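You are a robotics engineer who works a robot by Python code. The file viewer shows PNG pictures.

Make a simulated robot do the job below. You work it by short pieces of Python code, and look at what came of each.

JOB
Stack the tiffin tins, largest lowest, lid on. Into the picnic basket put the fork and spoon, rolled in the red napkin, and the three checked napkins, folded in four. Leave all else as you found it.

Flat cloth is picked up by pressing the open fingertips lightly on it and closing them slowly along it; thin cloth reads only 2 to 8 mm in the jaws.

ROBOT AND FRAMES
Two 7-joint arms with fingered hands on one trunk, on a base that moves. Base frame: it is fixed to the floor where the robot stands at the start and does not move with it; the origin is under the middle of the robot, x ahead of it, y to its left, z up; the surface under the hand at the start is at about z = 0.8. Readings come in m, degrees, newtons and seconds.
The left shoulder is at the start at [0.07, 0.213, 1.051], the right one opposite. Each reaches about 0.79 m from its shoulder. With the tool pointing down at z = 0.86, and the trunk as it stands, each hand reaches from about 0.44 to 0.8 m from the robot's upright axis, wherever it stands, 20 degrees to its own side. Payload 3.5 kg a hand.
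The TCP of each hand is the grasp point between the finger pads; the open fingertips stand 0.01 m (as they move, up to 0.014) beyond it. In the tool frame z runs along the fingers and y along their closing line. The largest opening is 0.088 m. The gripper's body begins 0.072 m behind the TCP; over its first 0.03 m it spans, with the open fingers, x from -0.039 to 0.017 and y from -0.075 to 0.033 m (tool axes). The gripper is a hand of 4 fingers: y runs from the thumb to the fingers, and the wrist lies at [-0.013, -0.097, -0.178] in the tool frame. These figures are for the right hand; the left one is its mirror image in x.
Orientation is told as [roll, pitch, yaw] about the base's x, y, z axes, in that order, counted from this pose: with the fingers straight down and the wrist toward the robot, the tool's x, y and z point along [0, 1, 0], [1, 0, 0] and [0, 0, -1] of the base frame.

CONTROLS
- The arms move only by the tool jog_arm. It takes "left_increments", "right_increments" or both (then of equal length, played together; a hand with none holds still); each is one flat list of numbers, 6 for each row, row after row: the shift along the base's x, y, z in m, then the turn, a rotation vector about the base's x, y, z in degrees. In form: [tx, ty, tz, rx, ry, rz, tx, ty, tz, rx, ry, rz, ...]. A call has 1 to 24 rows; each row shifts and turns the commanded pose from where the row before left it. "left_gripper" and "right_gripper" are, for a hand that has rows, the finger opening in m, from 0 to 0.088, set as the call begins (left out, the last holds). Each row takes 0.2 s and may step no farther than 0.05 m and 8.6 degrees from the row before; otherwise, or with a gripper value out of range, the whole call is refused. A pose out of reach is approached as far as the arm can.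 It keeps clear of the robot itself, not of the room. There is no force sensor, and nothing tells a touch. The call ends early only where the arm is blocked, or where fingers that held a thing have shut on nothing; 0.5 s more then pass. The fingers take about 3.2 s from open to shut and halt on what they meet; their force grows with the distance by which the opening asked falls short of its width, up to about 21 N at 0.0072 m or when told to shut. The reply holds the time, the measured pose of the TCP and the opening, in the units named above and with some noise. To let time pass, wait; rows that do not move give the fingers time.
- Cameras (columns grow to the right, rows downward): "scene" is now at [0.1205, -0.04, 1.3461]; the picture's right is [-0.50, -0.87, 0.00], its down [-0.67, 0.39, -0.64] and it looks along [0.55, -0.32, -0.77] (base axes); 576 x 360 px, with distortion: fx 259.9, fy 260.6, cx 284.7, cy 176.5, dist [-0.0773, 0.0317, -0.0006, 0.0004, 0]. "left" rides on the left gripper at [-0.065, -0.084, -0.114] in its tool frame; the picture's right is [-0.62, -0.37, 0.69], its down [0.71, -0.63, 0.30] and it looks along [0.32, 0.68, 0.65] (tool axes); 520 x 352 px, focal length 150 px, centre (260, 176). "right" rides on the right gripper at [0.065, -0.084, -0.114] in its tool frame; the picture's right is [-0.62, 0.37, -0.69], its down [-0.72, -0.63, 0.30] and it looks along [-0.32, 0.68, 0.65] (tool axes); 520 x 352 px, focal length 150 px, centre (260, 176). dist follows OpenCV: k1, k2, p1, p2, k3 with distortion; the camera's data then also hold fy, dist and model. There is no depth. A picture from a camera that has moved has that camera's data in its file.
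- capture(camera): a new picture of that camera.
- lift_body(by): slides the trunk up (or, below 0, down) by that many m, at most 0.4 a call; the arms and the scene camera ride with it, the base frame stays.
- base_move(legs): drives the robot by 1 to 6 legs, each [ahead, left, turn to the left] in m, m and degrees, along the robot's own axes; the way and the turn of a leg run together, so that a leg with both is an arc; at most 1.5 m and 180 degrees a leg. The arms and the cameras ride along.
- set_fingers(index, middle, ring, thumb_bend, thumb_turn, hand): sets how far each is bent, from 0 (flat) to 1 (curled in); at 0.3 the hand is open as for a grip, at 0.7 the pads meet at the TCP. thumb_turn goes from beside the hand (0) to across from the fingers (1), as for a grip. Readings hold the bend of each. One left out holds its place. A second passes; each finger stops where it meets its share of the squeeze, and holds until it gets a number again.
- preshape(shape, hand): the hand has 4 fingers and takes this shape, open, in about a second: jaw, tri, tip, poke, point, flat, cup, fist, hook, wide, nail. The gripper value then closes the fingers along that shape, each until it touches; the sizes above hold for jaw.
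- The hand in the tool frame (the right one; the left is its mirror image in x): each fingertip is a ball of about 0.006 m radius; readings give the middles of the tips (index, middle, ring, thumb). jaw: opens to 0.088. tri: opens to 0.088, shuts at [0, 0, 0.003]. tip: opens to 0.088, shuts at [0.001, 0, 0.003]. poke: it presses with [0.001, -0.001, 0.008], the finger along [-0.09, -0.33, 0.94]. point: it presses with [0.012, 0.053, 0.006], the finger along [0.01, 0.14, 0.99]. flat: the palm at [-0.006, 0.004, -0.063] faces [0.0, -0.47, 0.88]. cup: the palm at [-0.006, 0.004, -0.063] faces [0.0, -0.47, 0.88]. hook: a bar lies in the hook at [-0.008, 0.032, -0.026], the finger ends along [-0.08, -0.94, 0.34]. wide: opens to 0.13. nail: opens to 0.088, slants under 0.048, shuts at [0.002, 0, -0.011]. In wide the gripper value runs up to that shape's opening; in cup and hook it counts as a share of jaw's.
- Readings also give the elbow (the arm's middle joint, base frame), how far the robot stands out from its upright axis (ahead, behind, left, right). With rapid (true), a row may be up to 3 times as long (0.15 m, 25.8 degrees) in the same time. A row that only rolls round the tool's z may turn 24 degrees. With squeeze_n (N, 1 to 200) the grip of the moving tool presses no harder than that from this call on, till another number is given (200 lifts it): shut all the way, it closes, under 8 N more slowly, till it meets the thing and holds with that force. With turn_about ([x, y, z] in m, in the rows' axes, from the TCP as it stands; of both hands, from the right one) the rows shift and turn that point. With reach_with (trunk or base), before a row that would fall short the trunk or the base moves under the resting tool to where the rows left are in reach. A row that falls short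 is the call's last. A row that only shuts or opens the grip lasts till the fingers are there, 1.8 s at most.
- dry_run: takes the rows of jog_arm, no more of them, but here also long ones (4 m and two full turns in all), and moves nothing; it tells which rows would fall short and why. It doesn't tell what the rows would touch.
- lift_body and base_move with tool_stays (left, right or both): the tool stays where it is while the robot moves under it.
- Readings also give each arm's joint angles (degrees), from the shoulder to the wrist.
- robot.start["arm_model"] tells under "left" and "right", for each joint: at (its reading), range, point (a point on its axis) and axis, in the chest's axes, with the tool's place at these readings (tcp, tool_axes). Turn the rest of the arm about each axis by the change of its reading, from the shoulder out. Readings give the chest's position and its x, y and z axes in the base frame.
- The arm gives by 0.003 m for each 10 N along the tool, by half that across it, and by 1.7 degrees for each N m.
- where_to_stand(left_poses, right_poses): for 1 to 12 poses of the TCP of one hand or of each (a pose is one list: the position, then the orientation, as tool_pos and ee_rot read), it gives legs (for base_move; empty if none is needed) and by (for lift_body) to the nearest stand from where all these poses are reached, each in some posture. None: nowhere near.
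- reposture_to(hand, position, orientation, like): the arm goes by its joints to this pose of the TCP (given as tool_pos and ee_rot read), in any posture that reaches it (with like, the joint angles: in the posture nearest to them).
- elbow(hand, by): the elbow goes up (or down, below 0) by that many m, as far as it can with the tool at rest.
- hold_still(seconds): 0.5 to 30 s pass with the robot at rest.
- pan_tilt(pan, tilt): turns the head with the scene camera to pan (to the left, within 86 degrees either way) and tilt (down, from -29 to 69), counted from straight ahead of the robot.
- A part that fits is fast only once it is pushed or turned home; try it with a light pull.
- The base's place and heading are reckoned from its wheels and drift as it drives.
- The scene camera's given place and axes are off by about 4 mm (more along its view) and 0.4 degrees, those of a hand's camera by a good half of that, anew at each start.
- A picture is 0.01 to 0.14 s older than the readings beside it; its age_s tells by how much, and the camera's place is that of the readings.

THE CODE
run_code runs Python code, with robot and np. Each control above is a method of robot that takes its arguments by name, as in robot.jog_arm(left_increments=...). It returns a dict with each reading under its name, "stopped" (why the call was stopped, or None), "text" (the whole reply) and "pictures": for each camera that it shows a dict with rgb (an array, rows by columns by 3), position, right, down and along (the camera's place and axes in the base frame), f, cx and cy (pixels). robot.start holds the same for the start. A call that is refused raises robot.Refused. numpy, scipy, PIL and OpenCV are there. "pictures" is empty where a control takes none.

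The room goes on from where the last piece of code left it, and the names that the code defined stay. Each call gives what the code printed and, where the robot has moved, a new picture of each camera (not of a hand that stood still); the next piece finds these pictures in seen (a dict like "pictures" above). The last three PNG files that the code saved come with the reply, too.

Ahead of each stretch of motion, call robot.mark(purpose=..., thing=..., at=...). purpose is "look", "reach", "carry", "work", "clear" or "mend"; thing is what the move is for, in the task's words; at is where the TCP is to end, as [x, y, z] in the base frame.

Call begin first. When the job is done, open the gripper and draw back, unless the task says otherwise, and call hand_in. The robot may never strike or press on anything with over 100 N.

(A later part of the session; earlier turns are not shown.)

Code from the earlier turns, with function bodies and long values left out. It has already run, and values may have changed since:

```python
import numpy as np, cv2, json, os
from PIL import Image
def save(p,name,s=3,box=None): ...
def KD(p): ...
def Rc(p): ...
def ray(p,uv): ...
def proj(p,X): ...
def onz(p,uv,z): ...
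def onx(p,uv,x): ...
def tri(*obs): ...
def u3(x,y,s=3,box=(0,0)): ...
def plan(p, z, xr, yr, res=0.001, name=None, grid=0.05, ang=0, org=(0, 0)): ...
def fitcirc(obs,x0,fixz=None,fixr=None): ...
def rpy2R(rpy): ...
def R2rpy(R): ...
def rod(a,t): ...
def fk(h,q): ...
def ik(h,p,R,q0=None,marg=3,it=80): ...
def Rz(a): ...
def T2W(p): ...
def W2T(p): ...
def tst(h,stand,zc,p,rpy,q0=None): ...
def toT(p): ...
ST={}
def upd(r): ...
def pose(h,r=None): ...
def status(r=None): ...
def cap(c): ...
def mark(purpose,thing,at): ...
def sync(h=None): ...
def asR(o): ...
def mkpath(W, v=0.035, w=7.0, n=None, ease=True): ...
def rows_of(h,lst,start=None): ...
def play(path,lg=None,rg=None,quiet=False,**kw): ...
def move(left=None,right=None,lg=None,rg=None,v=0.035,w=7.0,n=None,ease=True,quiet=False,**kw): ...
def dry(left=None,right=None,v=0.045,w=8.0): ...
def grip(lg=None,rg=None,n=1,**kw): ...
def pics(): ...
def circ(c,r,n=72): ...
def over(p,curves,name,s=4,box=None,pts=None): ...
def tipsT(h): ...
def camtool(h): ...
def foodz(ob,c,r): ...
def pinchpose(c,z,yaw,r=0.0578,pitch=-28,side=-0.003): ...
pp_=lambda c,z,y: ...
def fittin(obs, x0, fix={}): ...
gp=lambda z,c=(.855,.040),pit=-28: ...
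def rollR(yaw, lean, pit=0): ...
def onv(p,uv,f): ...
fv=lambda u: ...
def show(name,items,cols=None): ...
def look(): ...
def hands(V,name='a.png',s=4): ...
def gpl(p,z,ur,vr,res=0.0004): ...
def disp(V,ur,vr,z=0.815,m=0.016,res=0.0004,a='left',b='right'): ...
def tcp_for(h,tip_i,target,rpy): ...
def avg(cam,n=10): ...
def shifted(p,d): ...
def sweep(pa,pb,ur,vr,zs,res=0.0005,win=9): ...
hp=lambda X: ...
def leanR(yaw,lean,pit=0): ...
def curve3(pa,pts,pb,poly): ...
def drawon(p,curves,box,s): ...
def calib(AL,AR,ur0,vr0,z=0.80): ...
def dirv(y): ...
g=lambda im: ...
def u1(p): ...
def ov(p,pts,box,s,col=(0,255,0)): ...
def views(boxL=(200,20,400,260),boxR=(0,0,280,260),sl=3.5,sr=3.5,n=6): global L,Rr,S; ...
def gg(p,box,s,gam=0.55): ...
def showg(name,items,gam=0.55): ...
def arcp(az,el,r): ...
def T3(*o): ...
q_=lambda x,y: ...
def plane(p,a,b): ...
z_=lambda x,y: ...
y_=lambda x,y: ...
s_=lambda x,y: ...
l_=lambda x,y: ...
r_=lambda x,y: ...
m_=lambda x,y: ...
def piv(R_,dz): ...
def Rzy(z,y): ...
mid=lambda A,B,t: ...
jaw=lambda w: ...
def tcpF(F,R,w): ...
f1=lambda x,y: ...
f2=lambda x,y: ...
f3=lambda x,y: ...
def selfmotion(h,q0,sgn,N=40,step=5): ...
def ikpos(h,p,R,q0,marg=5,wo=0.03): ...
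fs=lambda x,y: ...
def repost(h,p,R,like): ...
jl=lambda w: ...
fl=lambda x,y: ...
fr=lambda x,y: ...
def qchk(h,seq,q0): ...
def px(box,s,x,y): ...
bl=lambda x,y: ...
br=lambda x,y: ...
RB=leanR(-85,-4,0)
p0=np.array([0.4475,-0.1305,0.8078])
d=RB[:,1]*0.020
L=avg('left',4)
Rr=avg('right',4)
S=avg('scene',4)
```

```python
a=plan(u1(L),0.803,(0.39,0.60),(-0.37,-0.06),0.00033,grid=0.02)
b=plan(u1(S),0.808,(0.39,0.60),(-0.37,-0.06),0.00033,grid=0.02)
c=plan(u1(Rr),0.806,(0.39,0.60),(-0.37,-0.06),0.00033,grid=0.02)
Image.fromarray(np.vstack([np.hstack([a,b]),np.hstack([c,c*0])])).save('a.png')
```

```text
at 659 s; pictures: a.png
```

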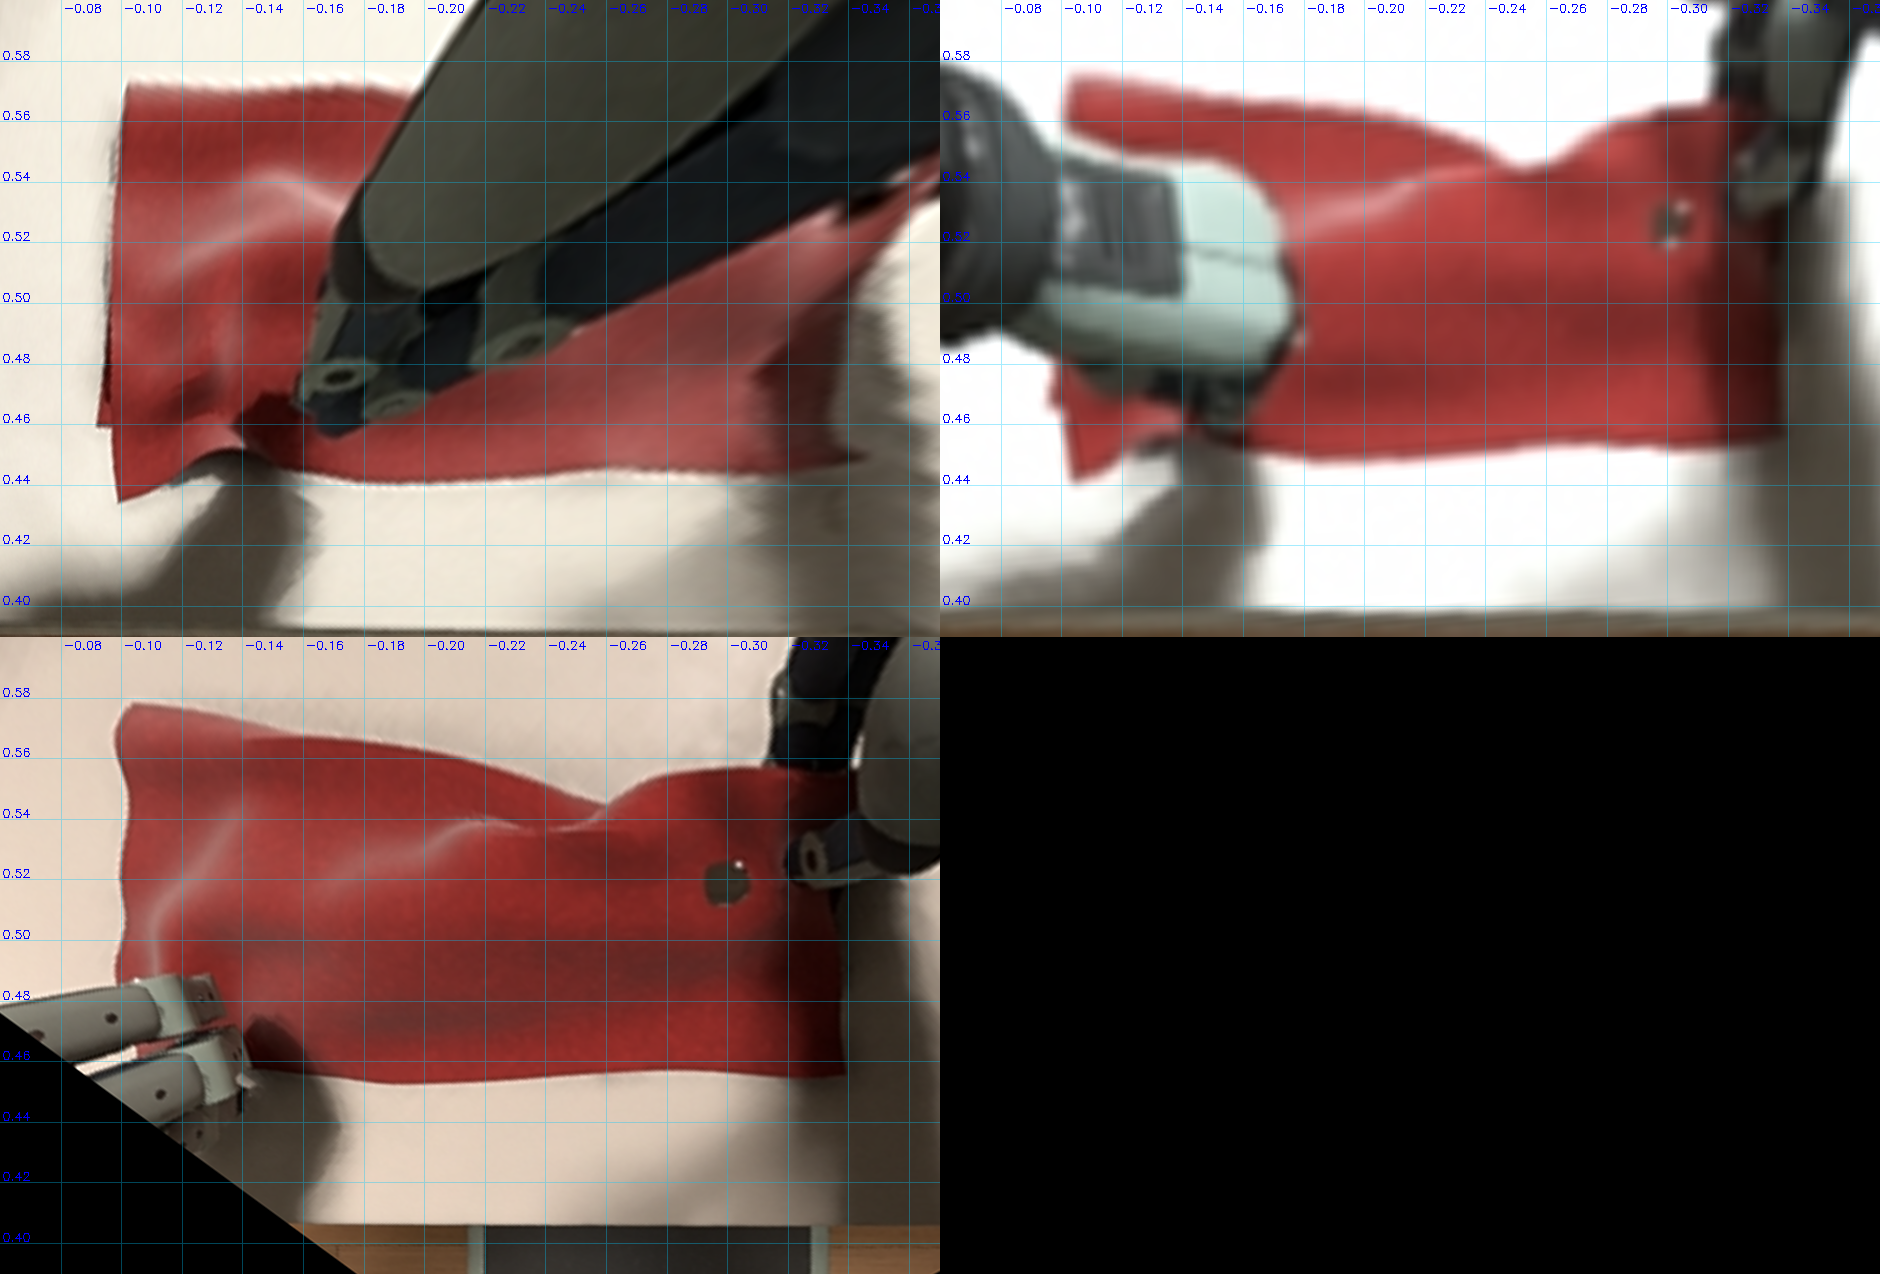

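```python
RB=leanR(-87,0,-1.5)
p0=np.array([0.4505,-0.1355,0.8078])
mark('mend','red napkin',p0)
move(left=[(p0+[0,0,0.022],RB)],lg=0.050,n=5)
move(left=[(p0+[0,0,0.004],RB)],v=0.008)
L=avg('left',4);Rr=avg('right',4)
print(tipsT('left'))
showg('a.png',[(L,(195,110,320,300),6),(Rr,(0,0,300,280),4)],0.6)
a=plan(u1(L),0.803,(0.41,0.52),(-0.20,-0.08),0.00015,grid=0.01,name='b.png')
```

```text
left rows 5 at [ 0.4509 -0.1346  0.8295] [  0.   -1.4 -86.9] w 0.05 err [ 0.4  0.9 -0.3] 0.1 t 660.8
left rows 4 at [ 0.4509 -0.1341  0.8122] [  0.1  -1.4 -87. ] w 0.05 err [0.4 1.4 0.4] 0.1 t 661.9
[[ 0.4474 -0.1652  0.8091]
 [ 0.4612 -0.1644  0.8086]
 [ 0.4751 -0.1653  0.8129]
 [ 0.4489 -0.1014  0.8084]]
at 662 s; pictures: scene, left, a.png, b.png
```

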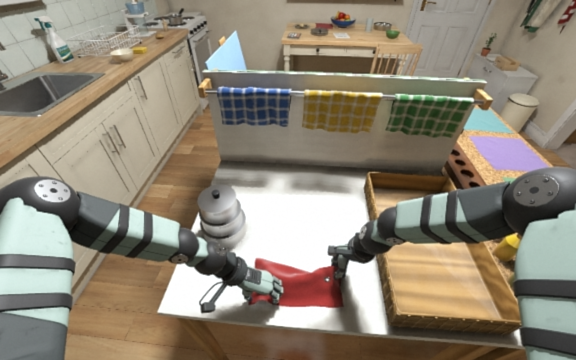

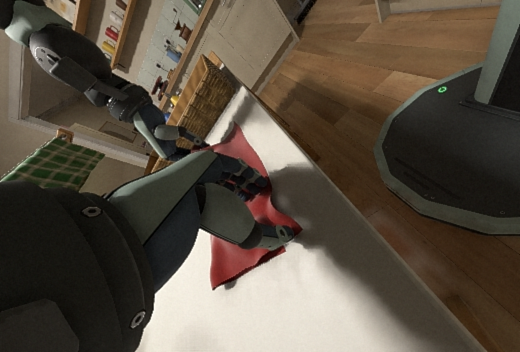

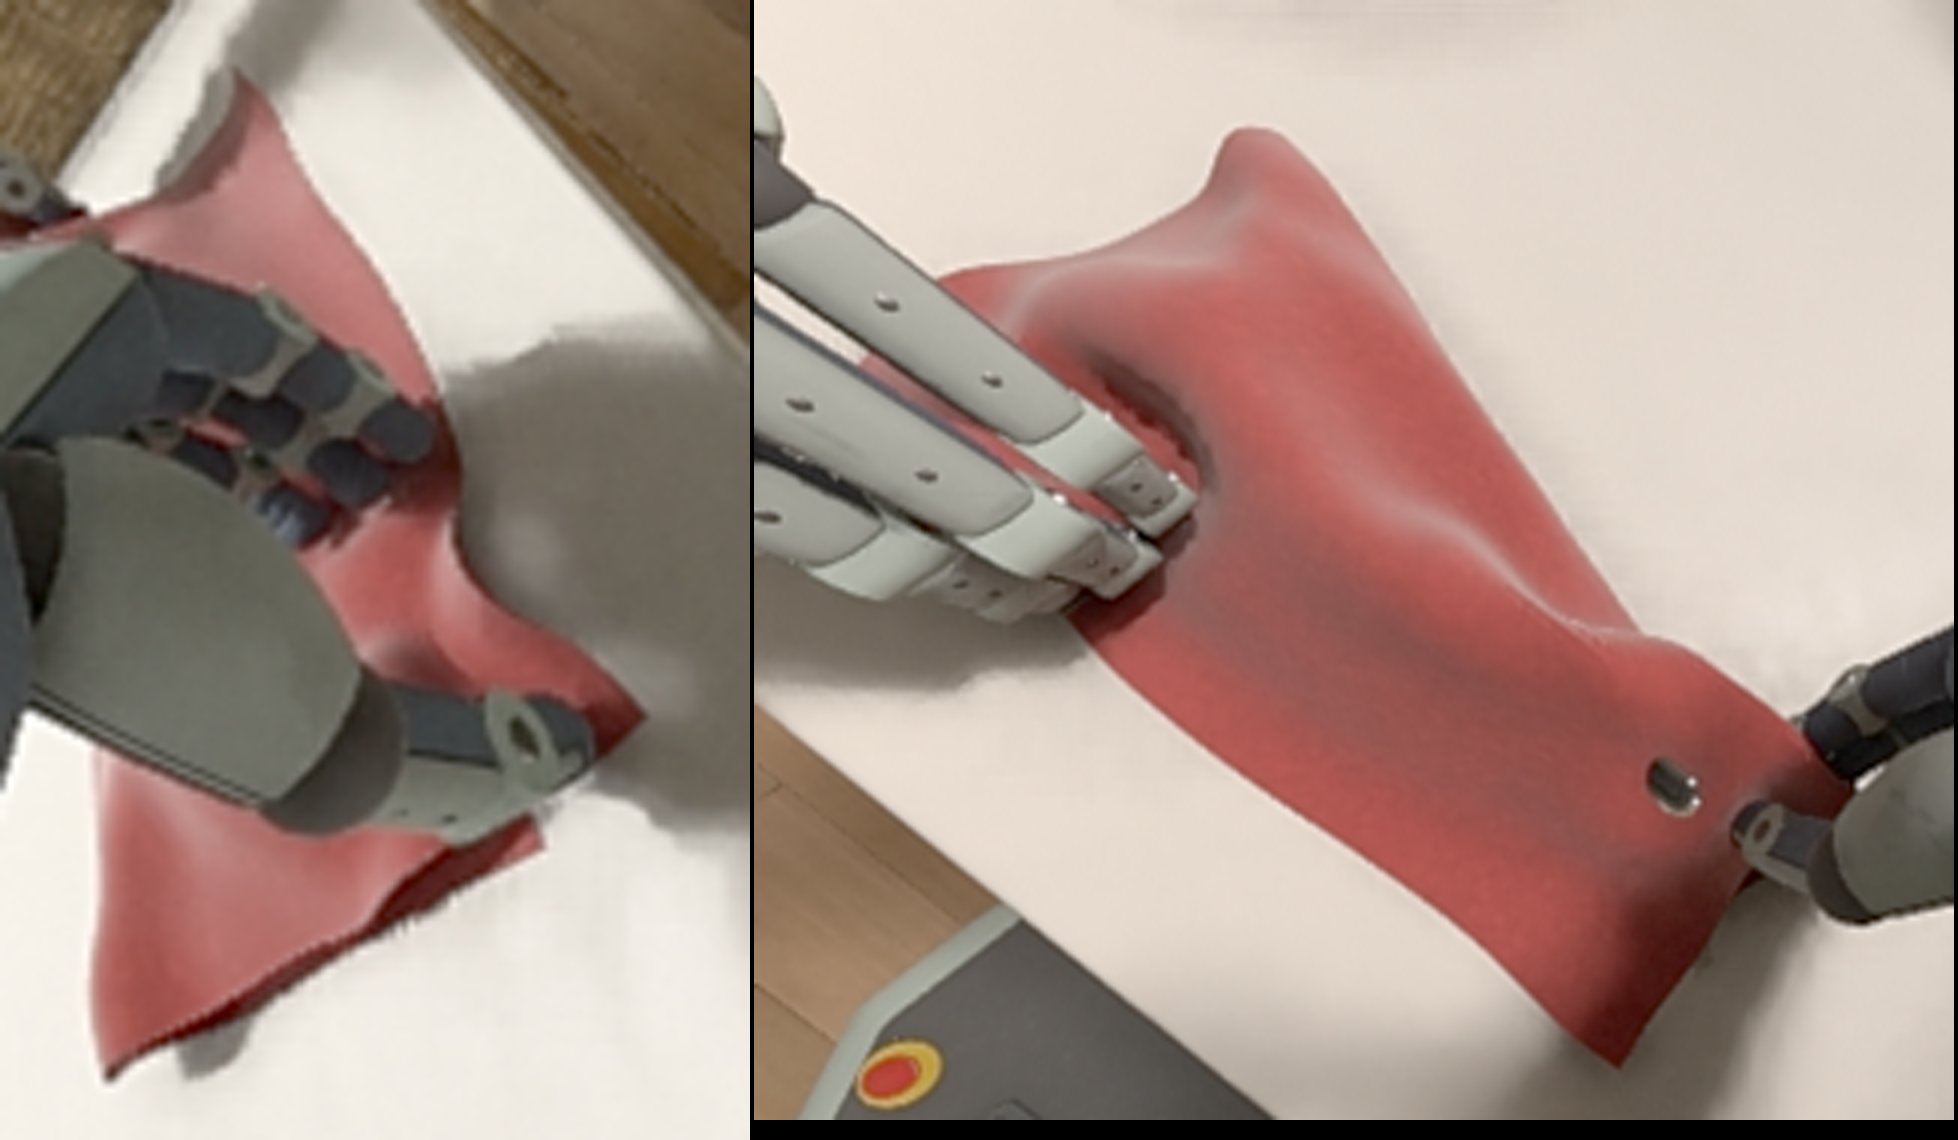

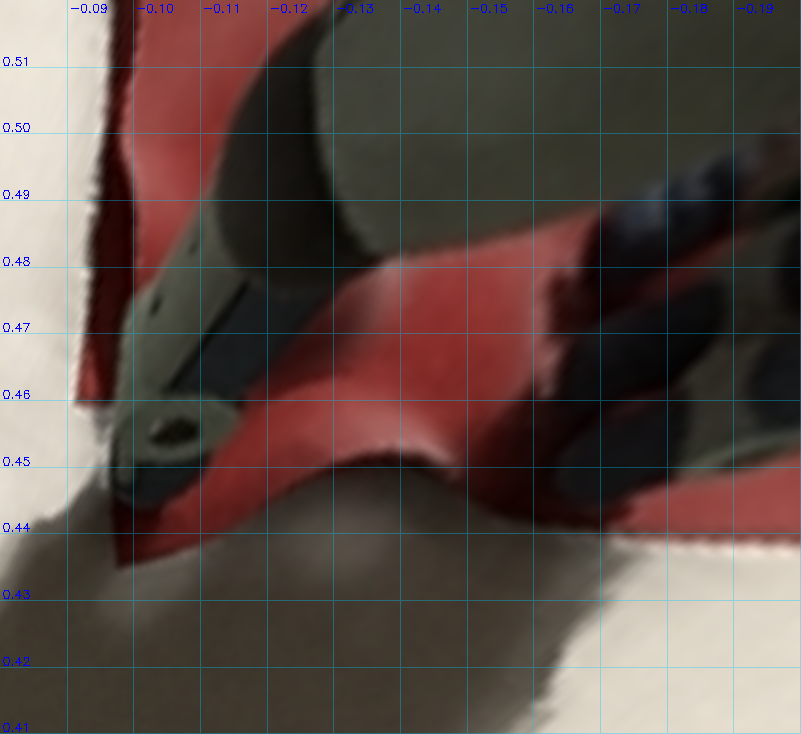

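```python
p0=np.array([0.4495,-0.1362,0.8078])
move(left=[(p0,RB)],n=2,ease=False)
print(tipsT('left'))
d=RB[:,1]*0.025
move(left=[(p0+[d[0],d[1],0],RB)],lg=0.0,n=7,ease=False,squeeze_n=10)
grip(lg=0.0)
L=avg('left',4);Rr=avg('right',4);S=avg('scene',4)
print(tipsT('left'))
showg('a.png',[(L,(195,110,320,300),6),(Rr,(0,0,300,280),4)],0.6)
```

```text
left rows 2 at [ 0.4498 -0.1356  0.81  ] [  0.2  -1.3 -86.9] w 0.0504 err [0.3 0.6 2.2] 0.3 t 662.9
[[ 0.4464 -0.1667  0.8069]
 [ 0.4601 -0.1667  0.8068]
 [ 0.4738 -0.1655  0.8099]
 [ 0.4479 -0.1038  0.8077]]
left rows 7 at [ 0.4513 -0.1595  0.8102] [  0.3  -1.3 -86.8] w 0.0129 err [0.5 1.7 2.4] 0.4 t 664.8
left rows 1 at [ 0.4516 -0.1614  0.8108] [  0.1  -1.8 -86.9] w 0.0 err [ 0.8 -0.2  3. ] 0.3 t 665.7
[[ 0.4464 -0.1624  0.8079]
 [ 0.4601 -0.1628  0.8064]
 [ 0.4758 -0.1896  0.8116]
 [ 0.4511 -0.1509  0.8076]]
at 666 s; pictures: scene, left, a.png
```

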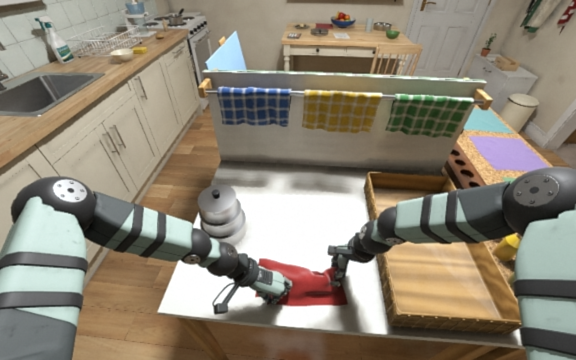

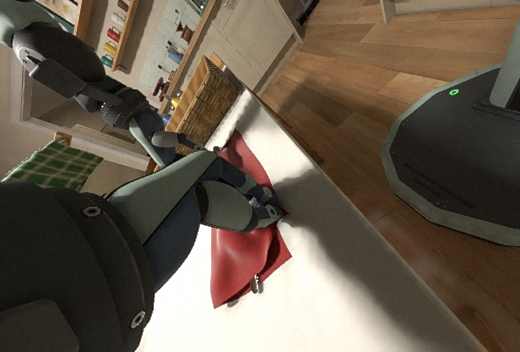

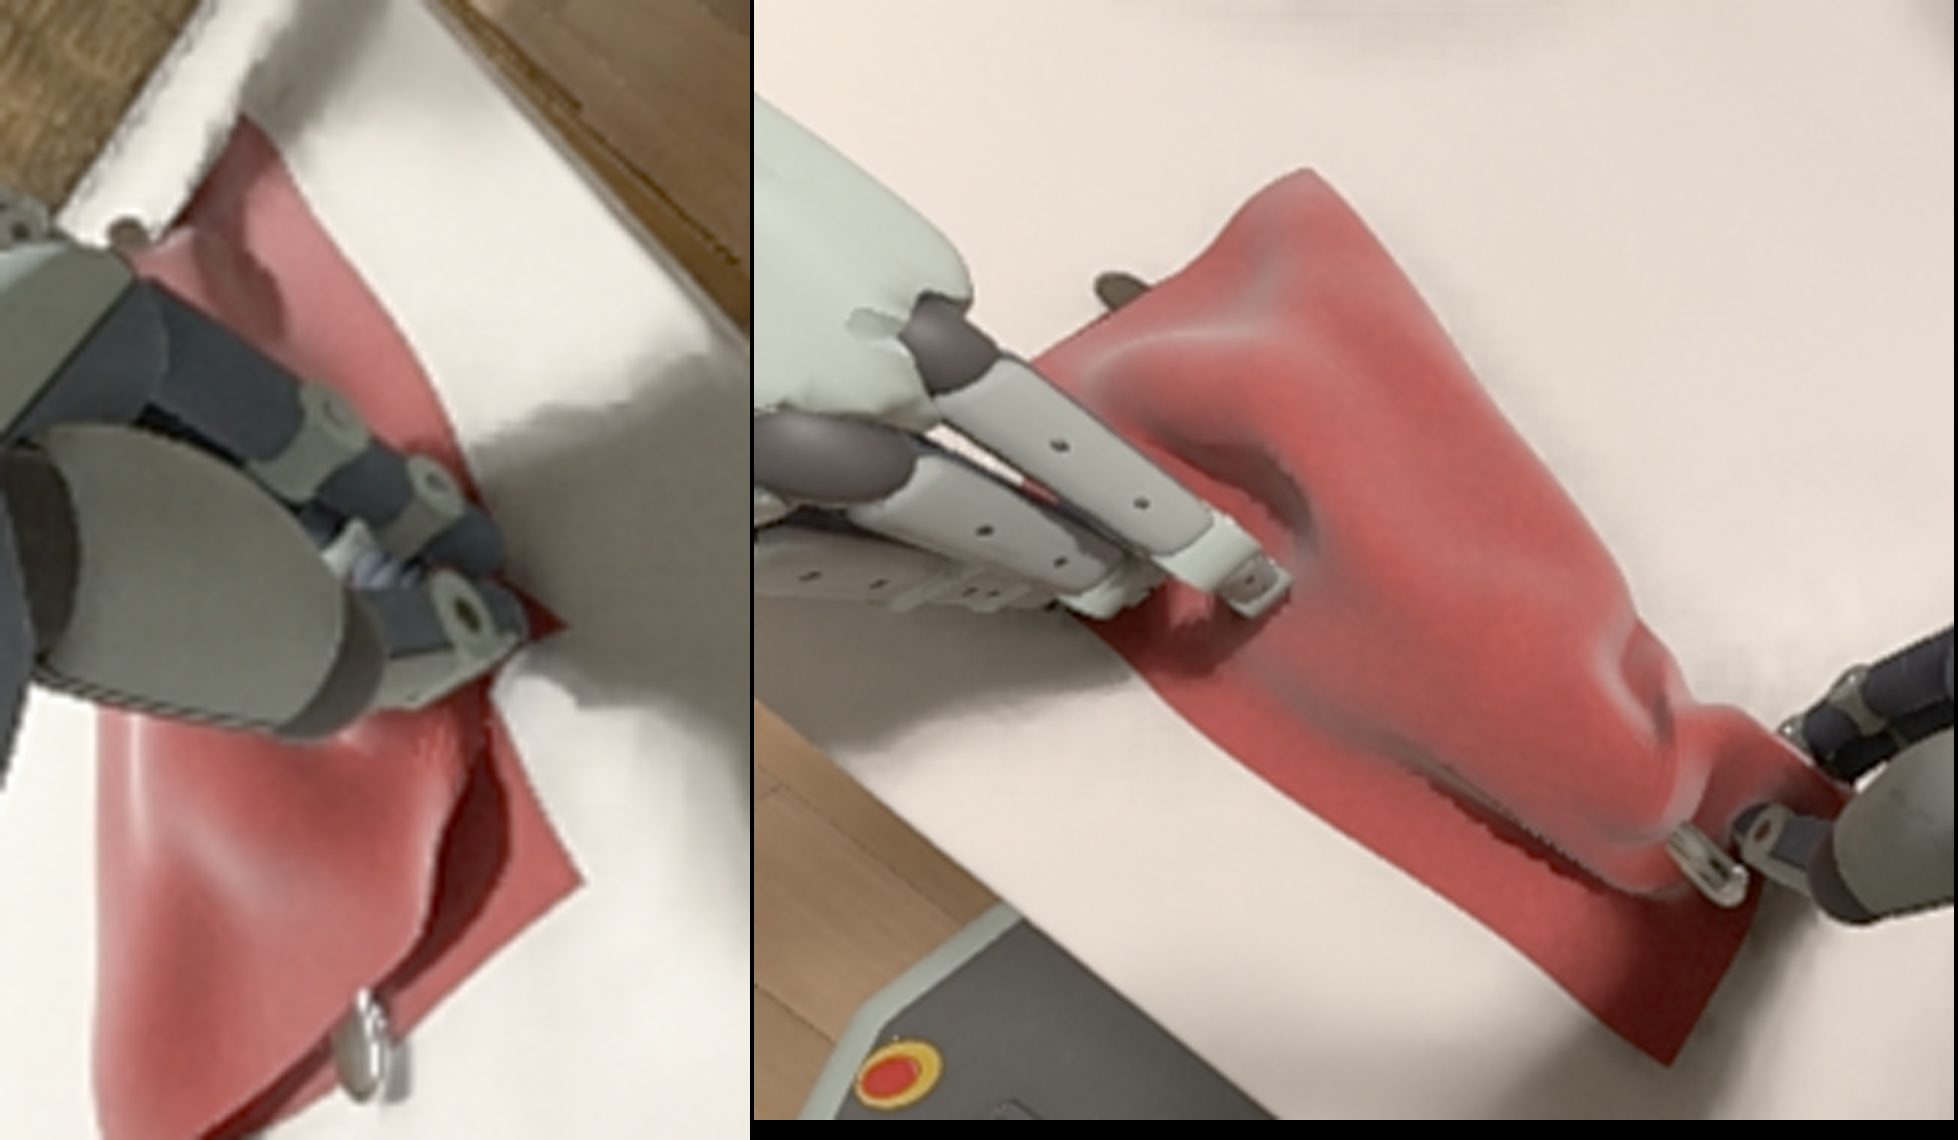

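```python
mark('mend','red napkin',[0.451,-0.158,0.835])
move(left=[([0.451,-0.159,0.835],RB)],v=0.008)
L=avg('left',4);Rr=avg('right',4);S=avg('scene',4)
print(tipsT('left'))
showg('a.png',[(L,(195,110,330,320),7)],0.6)
showg('c.png',[(Rr,(0,0,300,280),5)],0.7)
```

```text
left rows 5 at [ 0.4513 -0.1583  0.8351] [ -0.2  -1.6 -86.8] w 0.0 err [0.3 0.7 0.1] 0.3 t 667.3
[[ 0.446  -0.1593  0.8322]
 [ 0.4596 -0.1585  0.8302]
 [ 0.4751 -0.1761  0.8354]
 [ 0.4503 -0.1494  0.8323]]
at 667 s; pictures: scene, left, a.png, c.png
```

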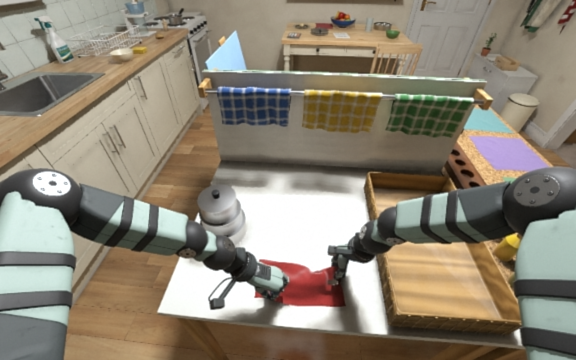

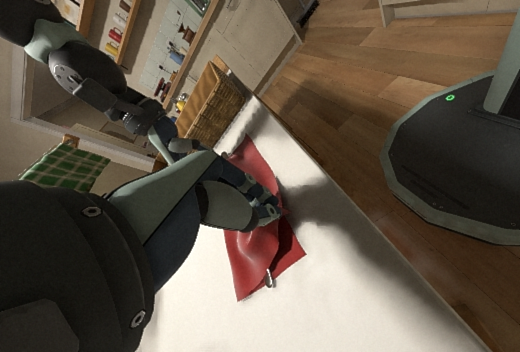

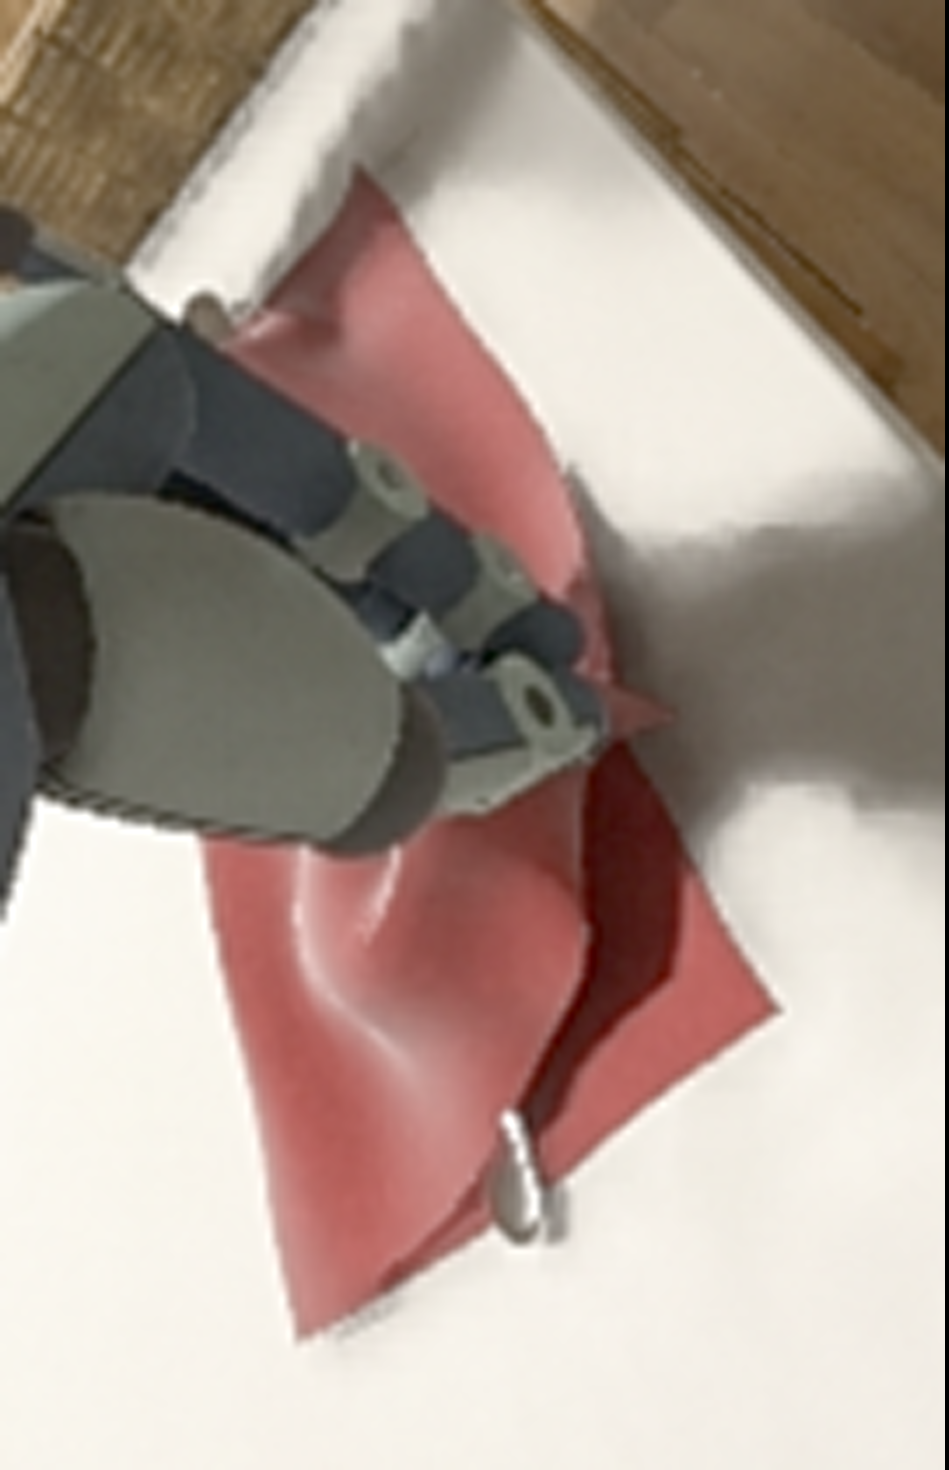

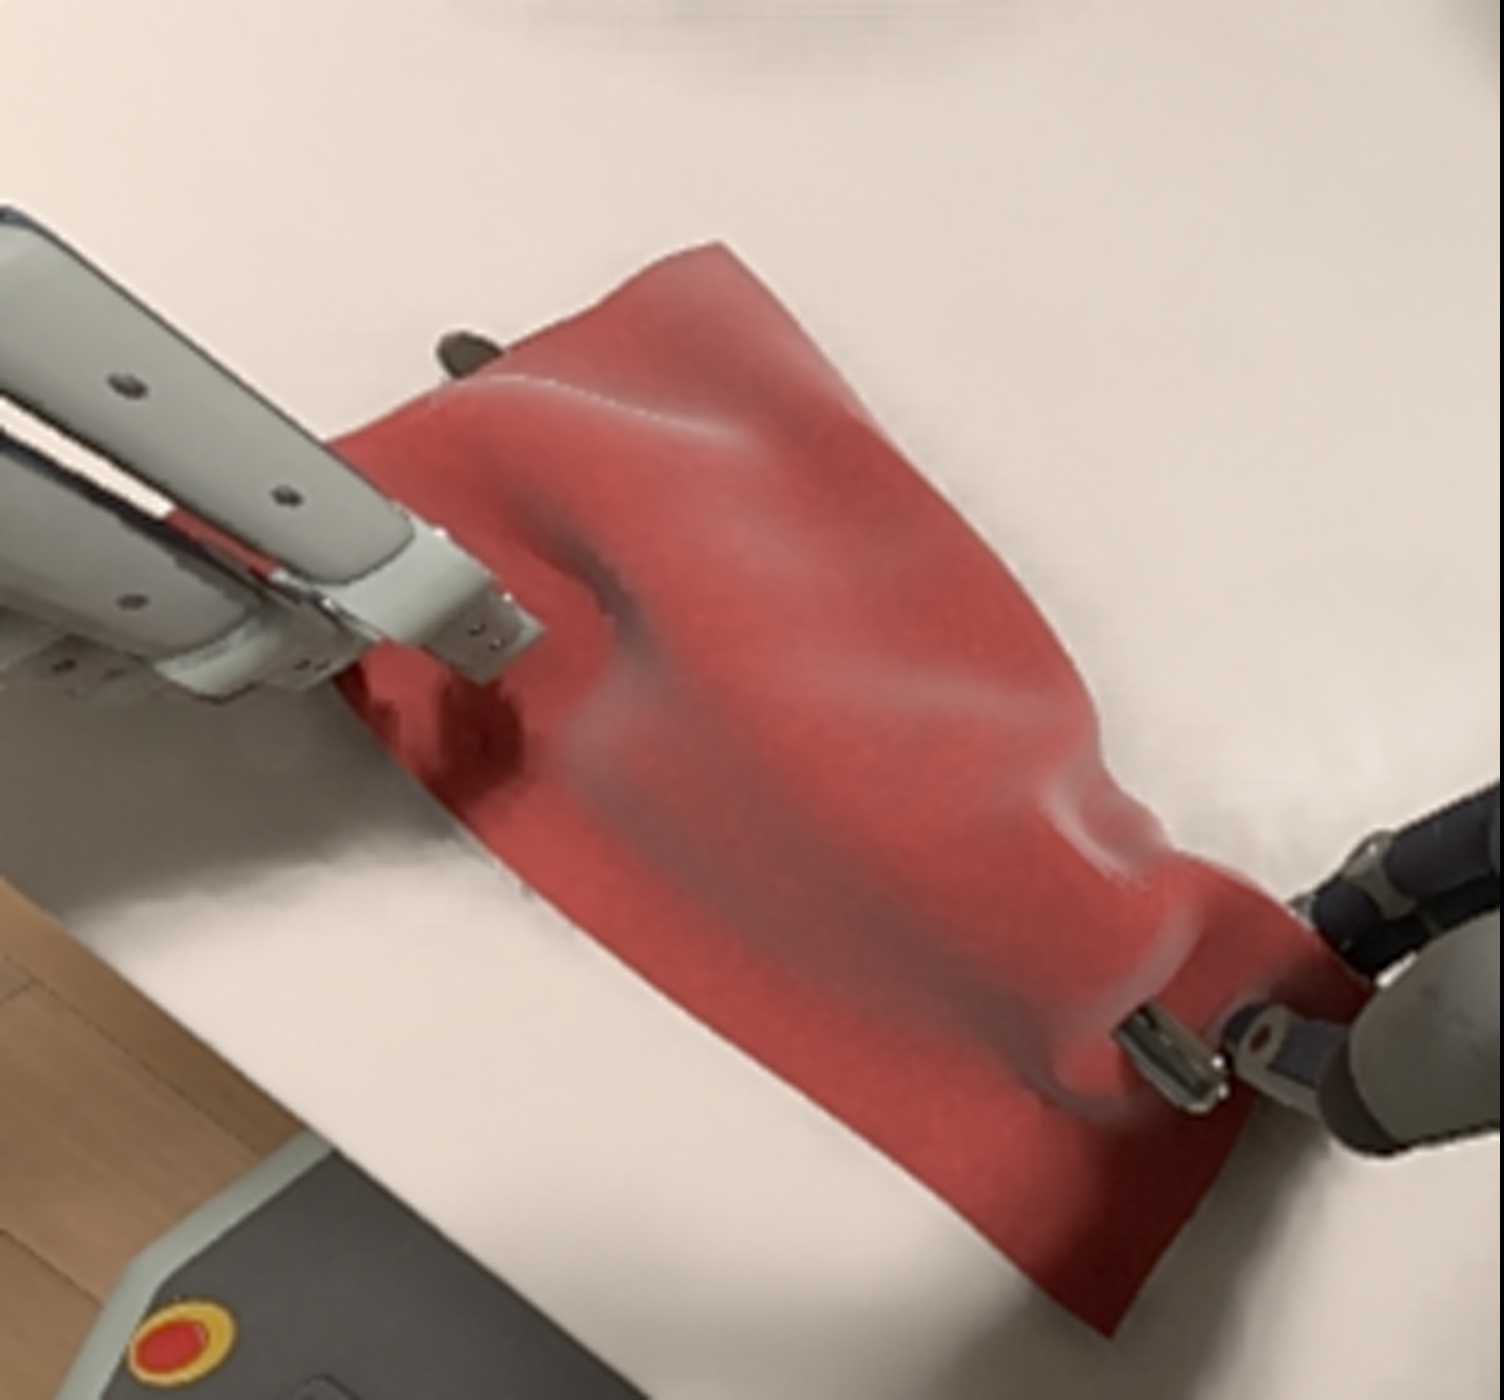

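```python
mark('mend','red napkin',[0.55,-0.15,0.895])
seq=[([0.475,-0.152,0.868],leanR(-80,3,-2)),([0.515,-0.148,0.892],leanR(-70,5,-4)),([0.56,-0.148,0.897],leanR(-60,6,-6))]
qchk('left',seq,ST['left_joint angles'])
move(left=seq,v=0.015)
L=avg('left',4);Rr=avg('right',4);S=avg('scene',4)
showg('a.png',[(L,(195,100,400,340),6)],0.6)
showg('c.png',[(Rr,(0,0,300,280),5)],0.7)
showg('b.png',[(S,(220,220,370,330),8)],0.8)
```

```text
[112.  33.  37. 111.   8. -12. -92.] 0.0 [0.37 0.13 1.25]
[113.  35.  39. 107.   8. -13. -84.] 0.0 [0.36 0.14 1.25]
[111.  34.  42. 100.   8. -11. -76.] 0.0 [0.37 0.14 1.24]
left rows 10 at [ 0.5609 -0.1473  0.8968] [ -6.1  -5.9 -59.5] w 0.0 err [ 0.9  0.7 -0.2] 0.2 t 669.8
at 670 s; pictures: scene, left, a.png, c.png, b.png
```

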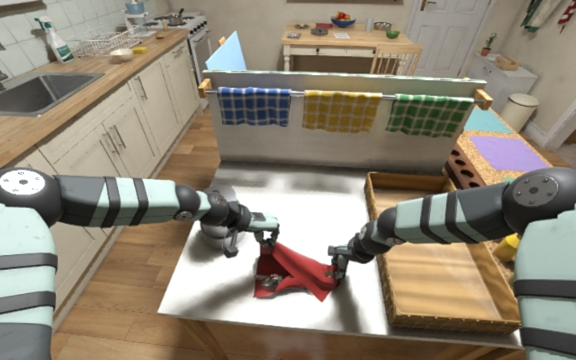

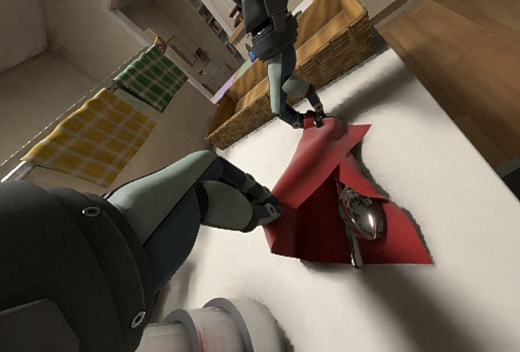

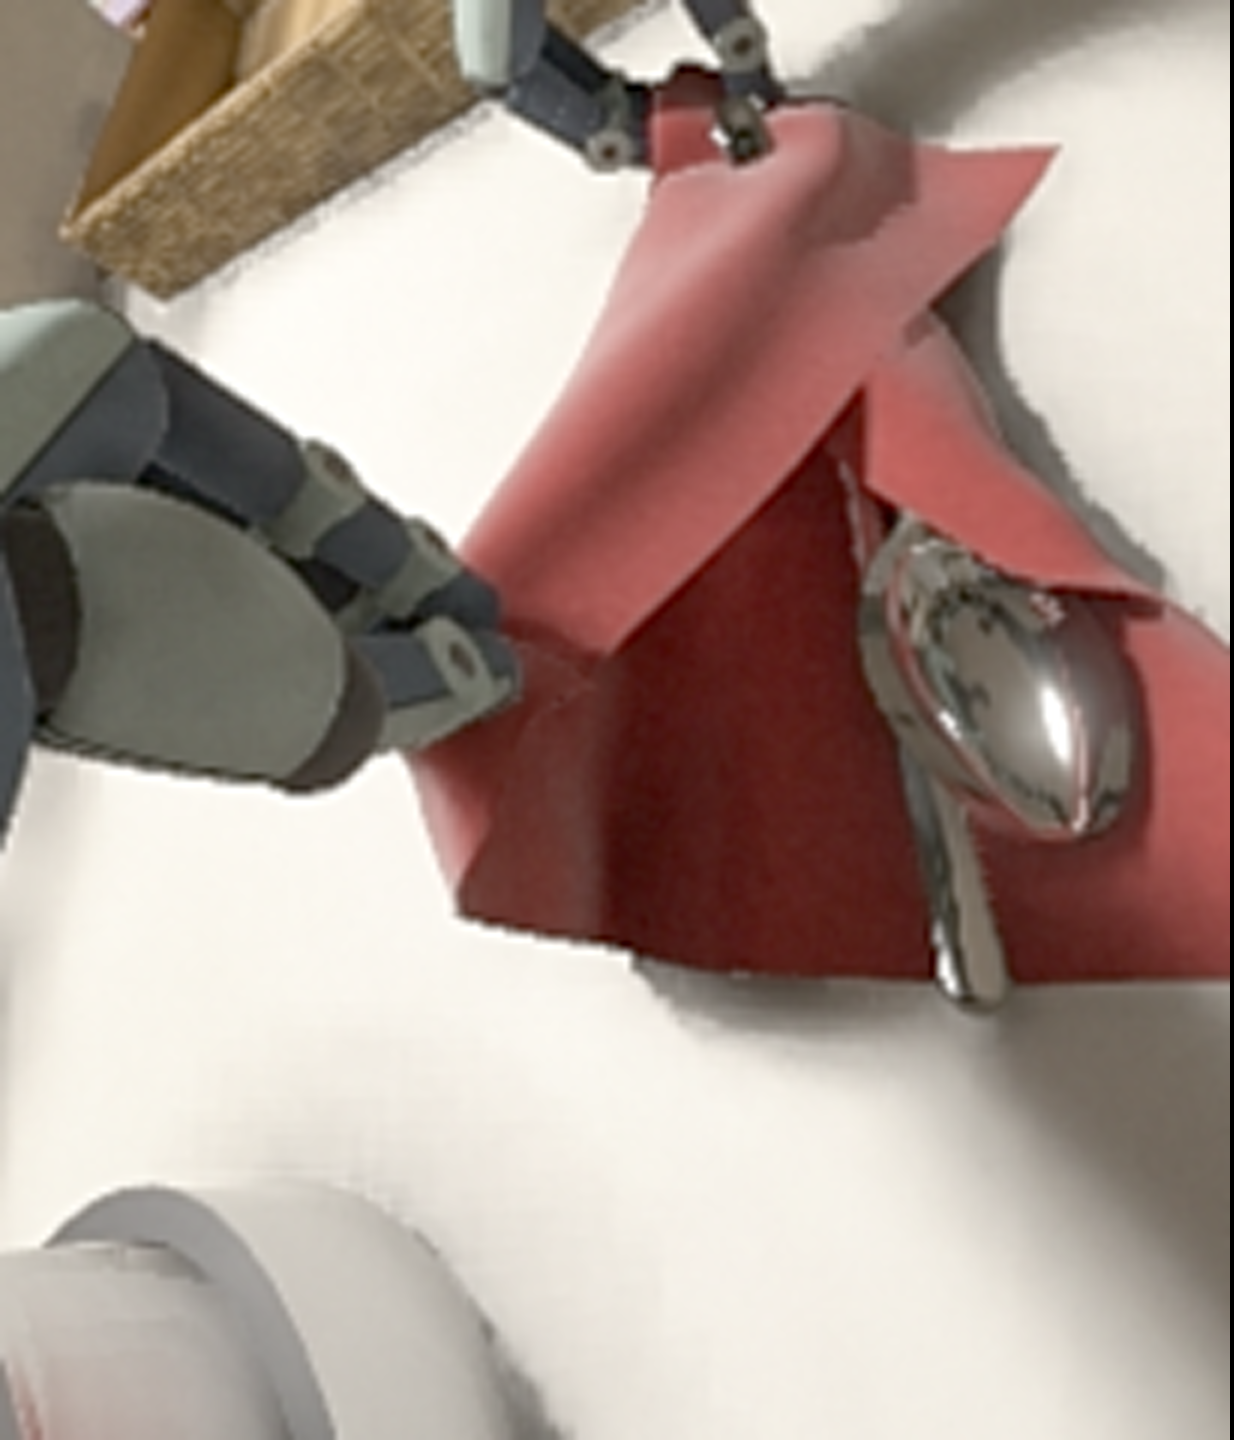

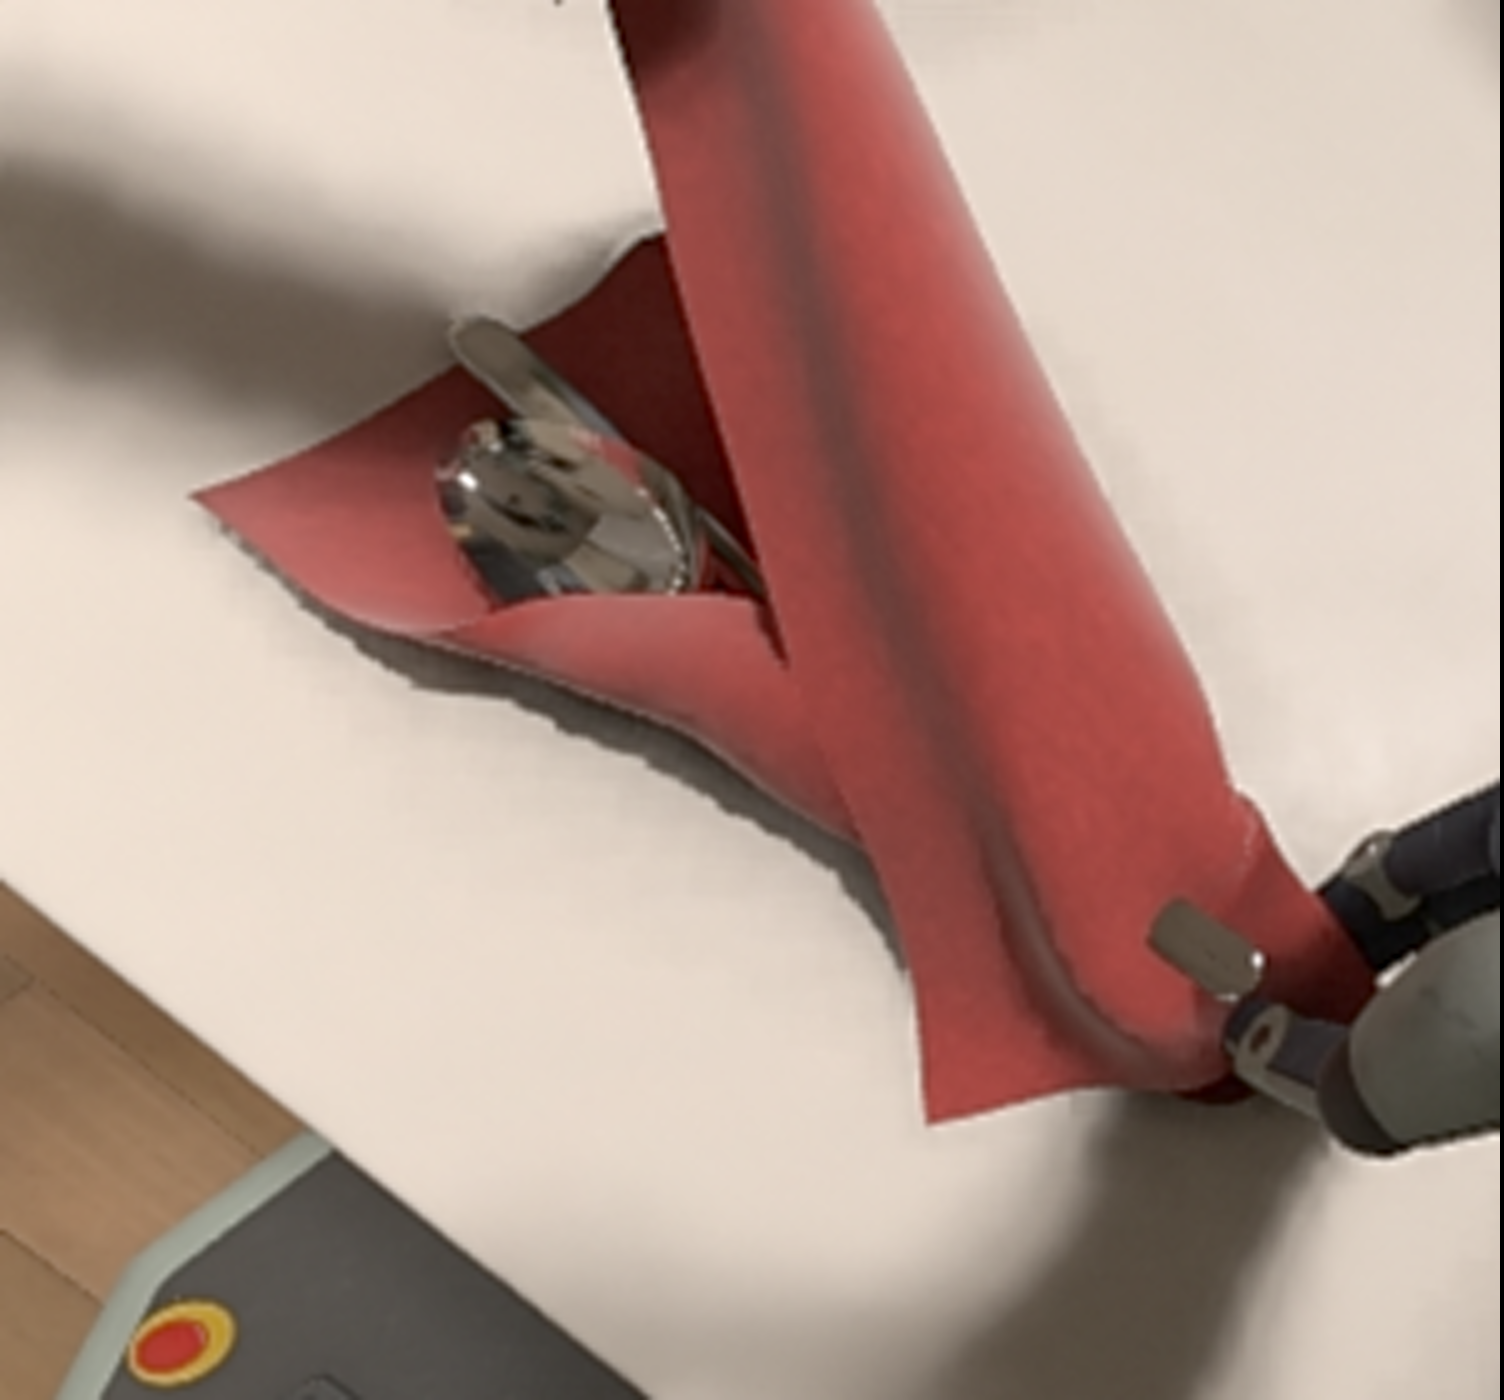

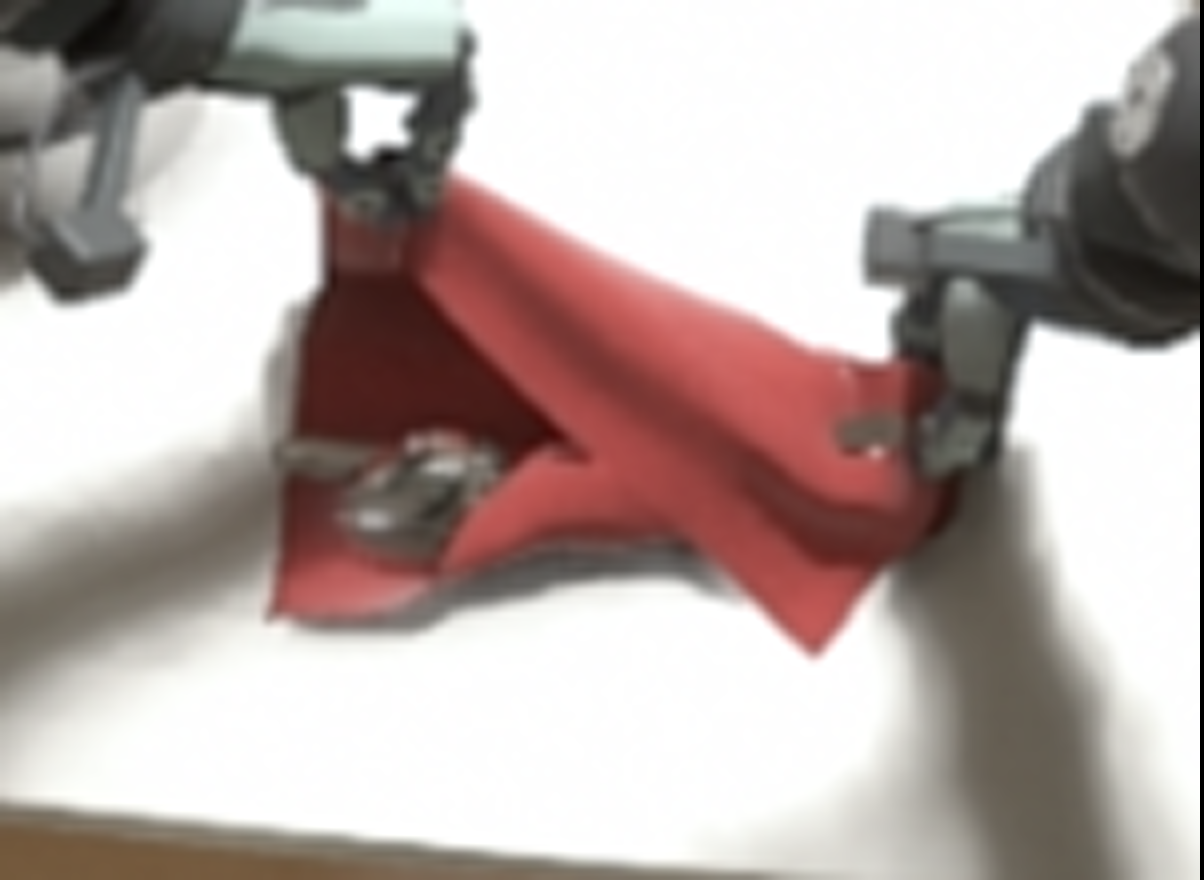

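```python
seq=[([0.61,-0.153,0.882],leanR(-52,4,-6)),([0.648,-0.161,0.85],leanR(-46,2,-6)),([0.664,-0.165,0.822],leanR(-44,2,-6))]
qchk('left',seq,ST['left_joint angles'])
mark('mend','red napkin',seq[-1][0])
move(left=seq,v=0.015)
L=avg('left',4);Rr=avg('right',4);S=avg('scene',4)
showg('a.png',[(L,(195,60,500,340),5)],0.6)
showg('c.png',[(Rr,(0,0,300,280),5)],0.7)
showg('b.png',[(S,(220,210,370,320),8)],0.8)
```

```text
[106.  29.  44.  91.   9.  -7. -72.] 0.0001 [0.38 0.11 1.22]
[ 99.  23.  45.  80.   8.  -4. -69.] 0.0001 [0.4  0.08 1.2 ]
[ 94.  19.  45.  72.   7.  -4. -68.] 0.0001 [0.41 0.07 1.17]
left rows 11 at [ 0.6641 -0.164   0.8219] [ -1.9  -6.2 -43.9] w 0.0 err [ 0.1  1.  -0.1] 0.3 t 672.5
at 673 s; pictures: scene, left, a.png, c.png, b.png
```

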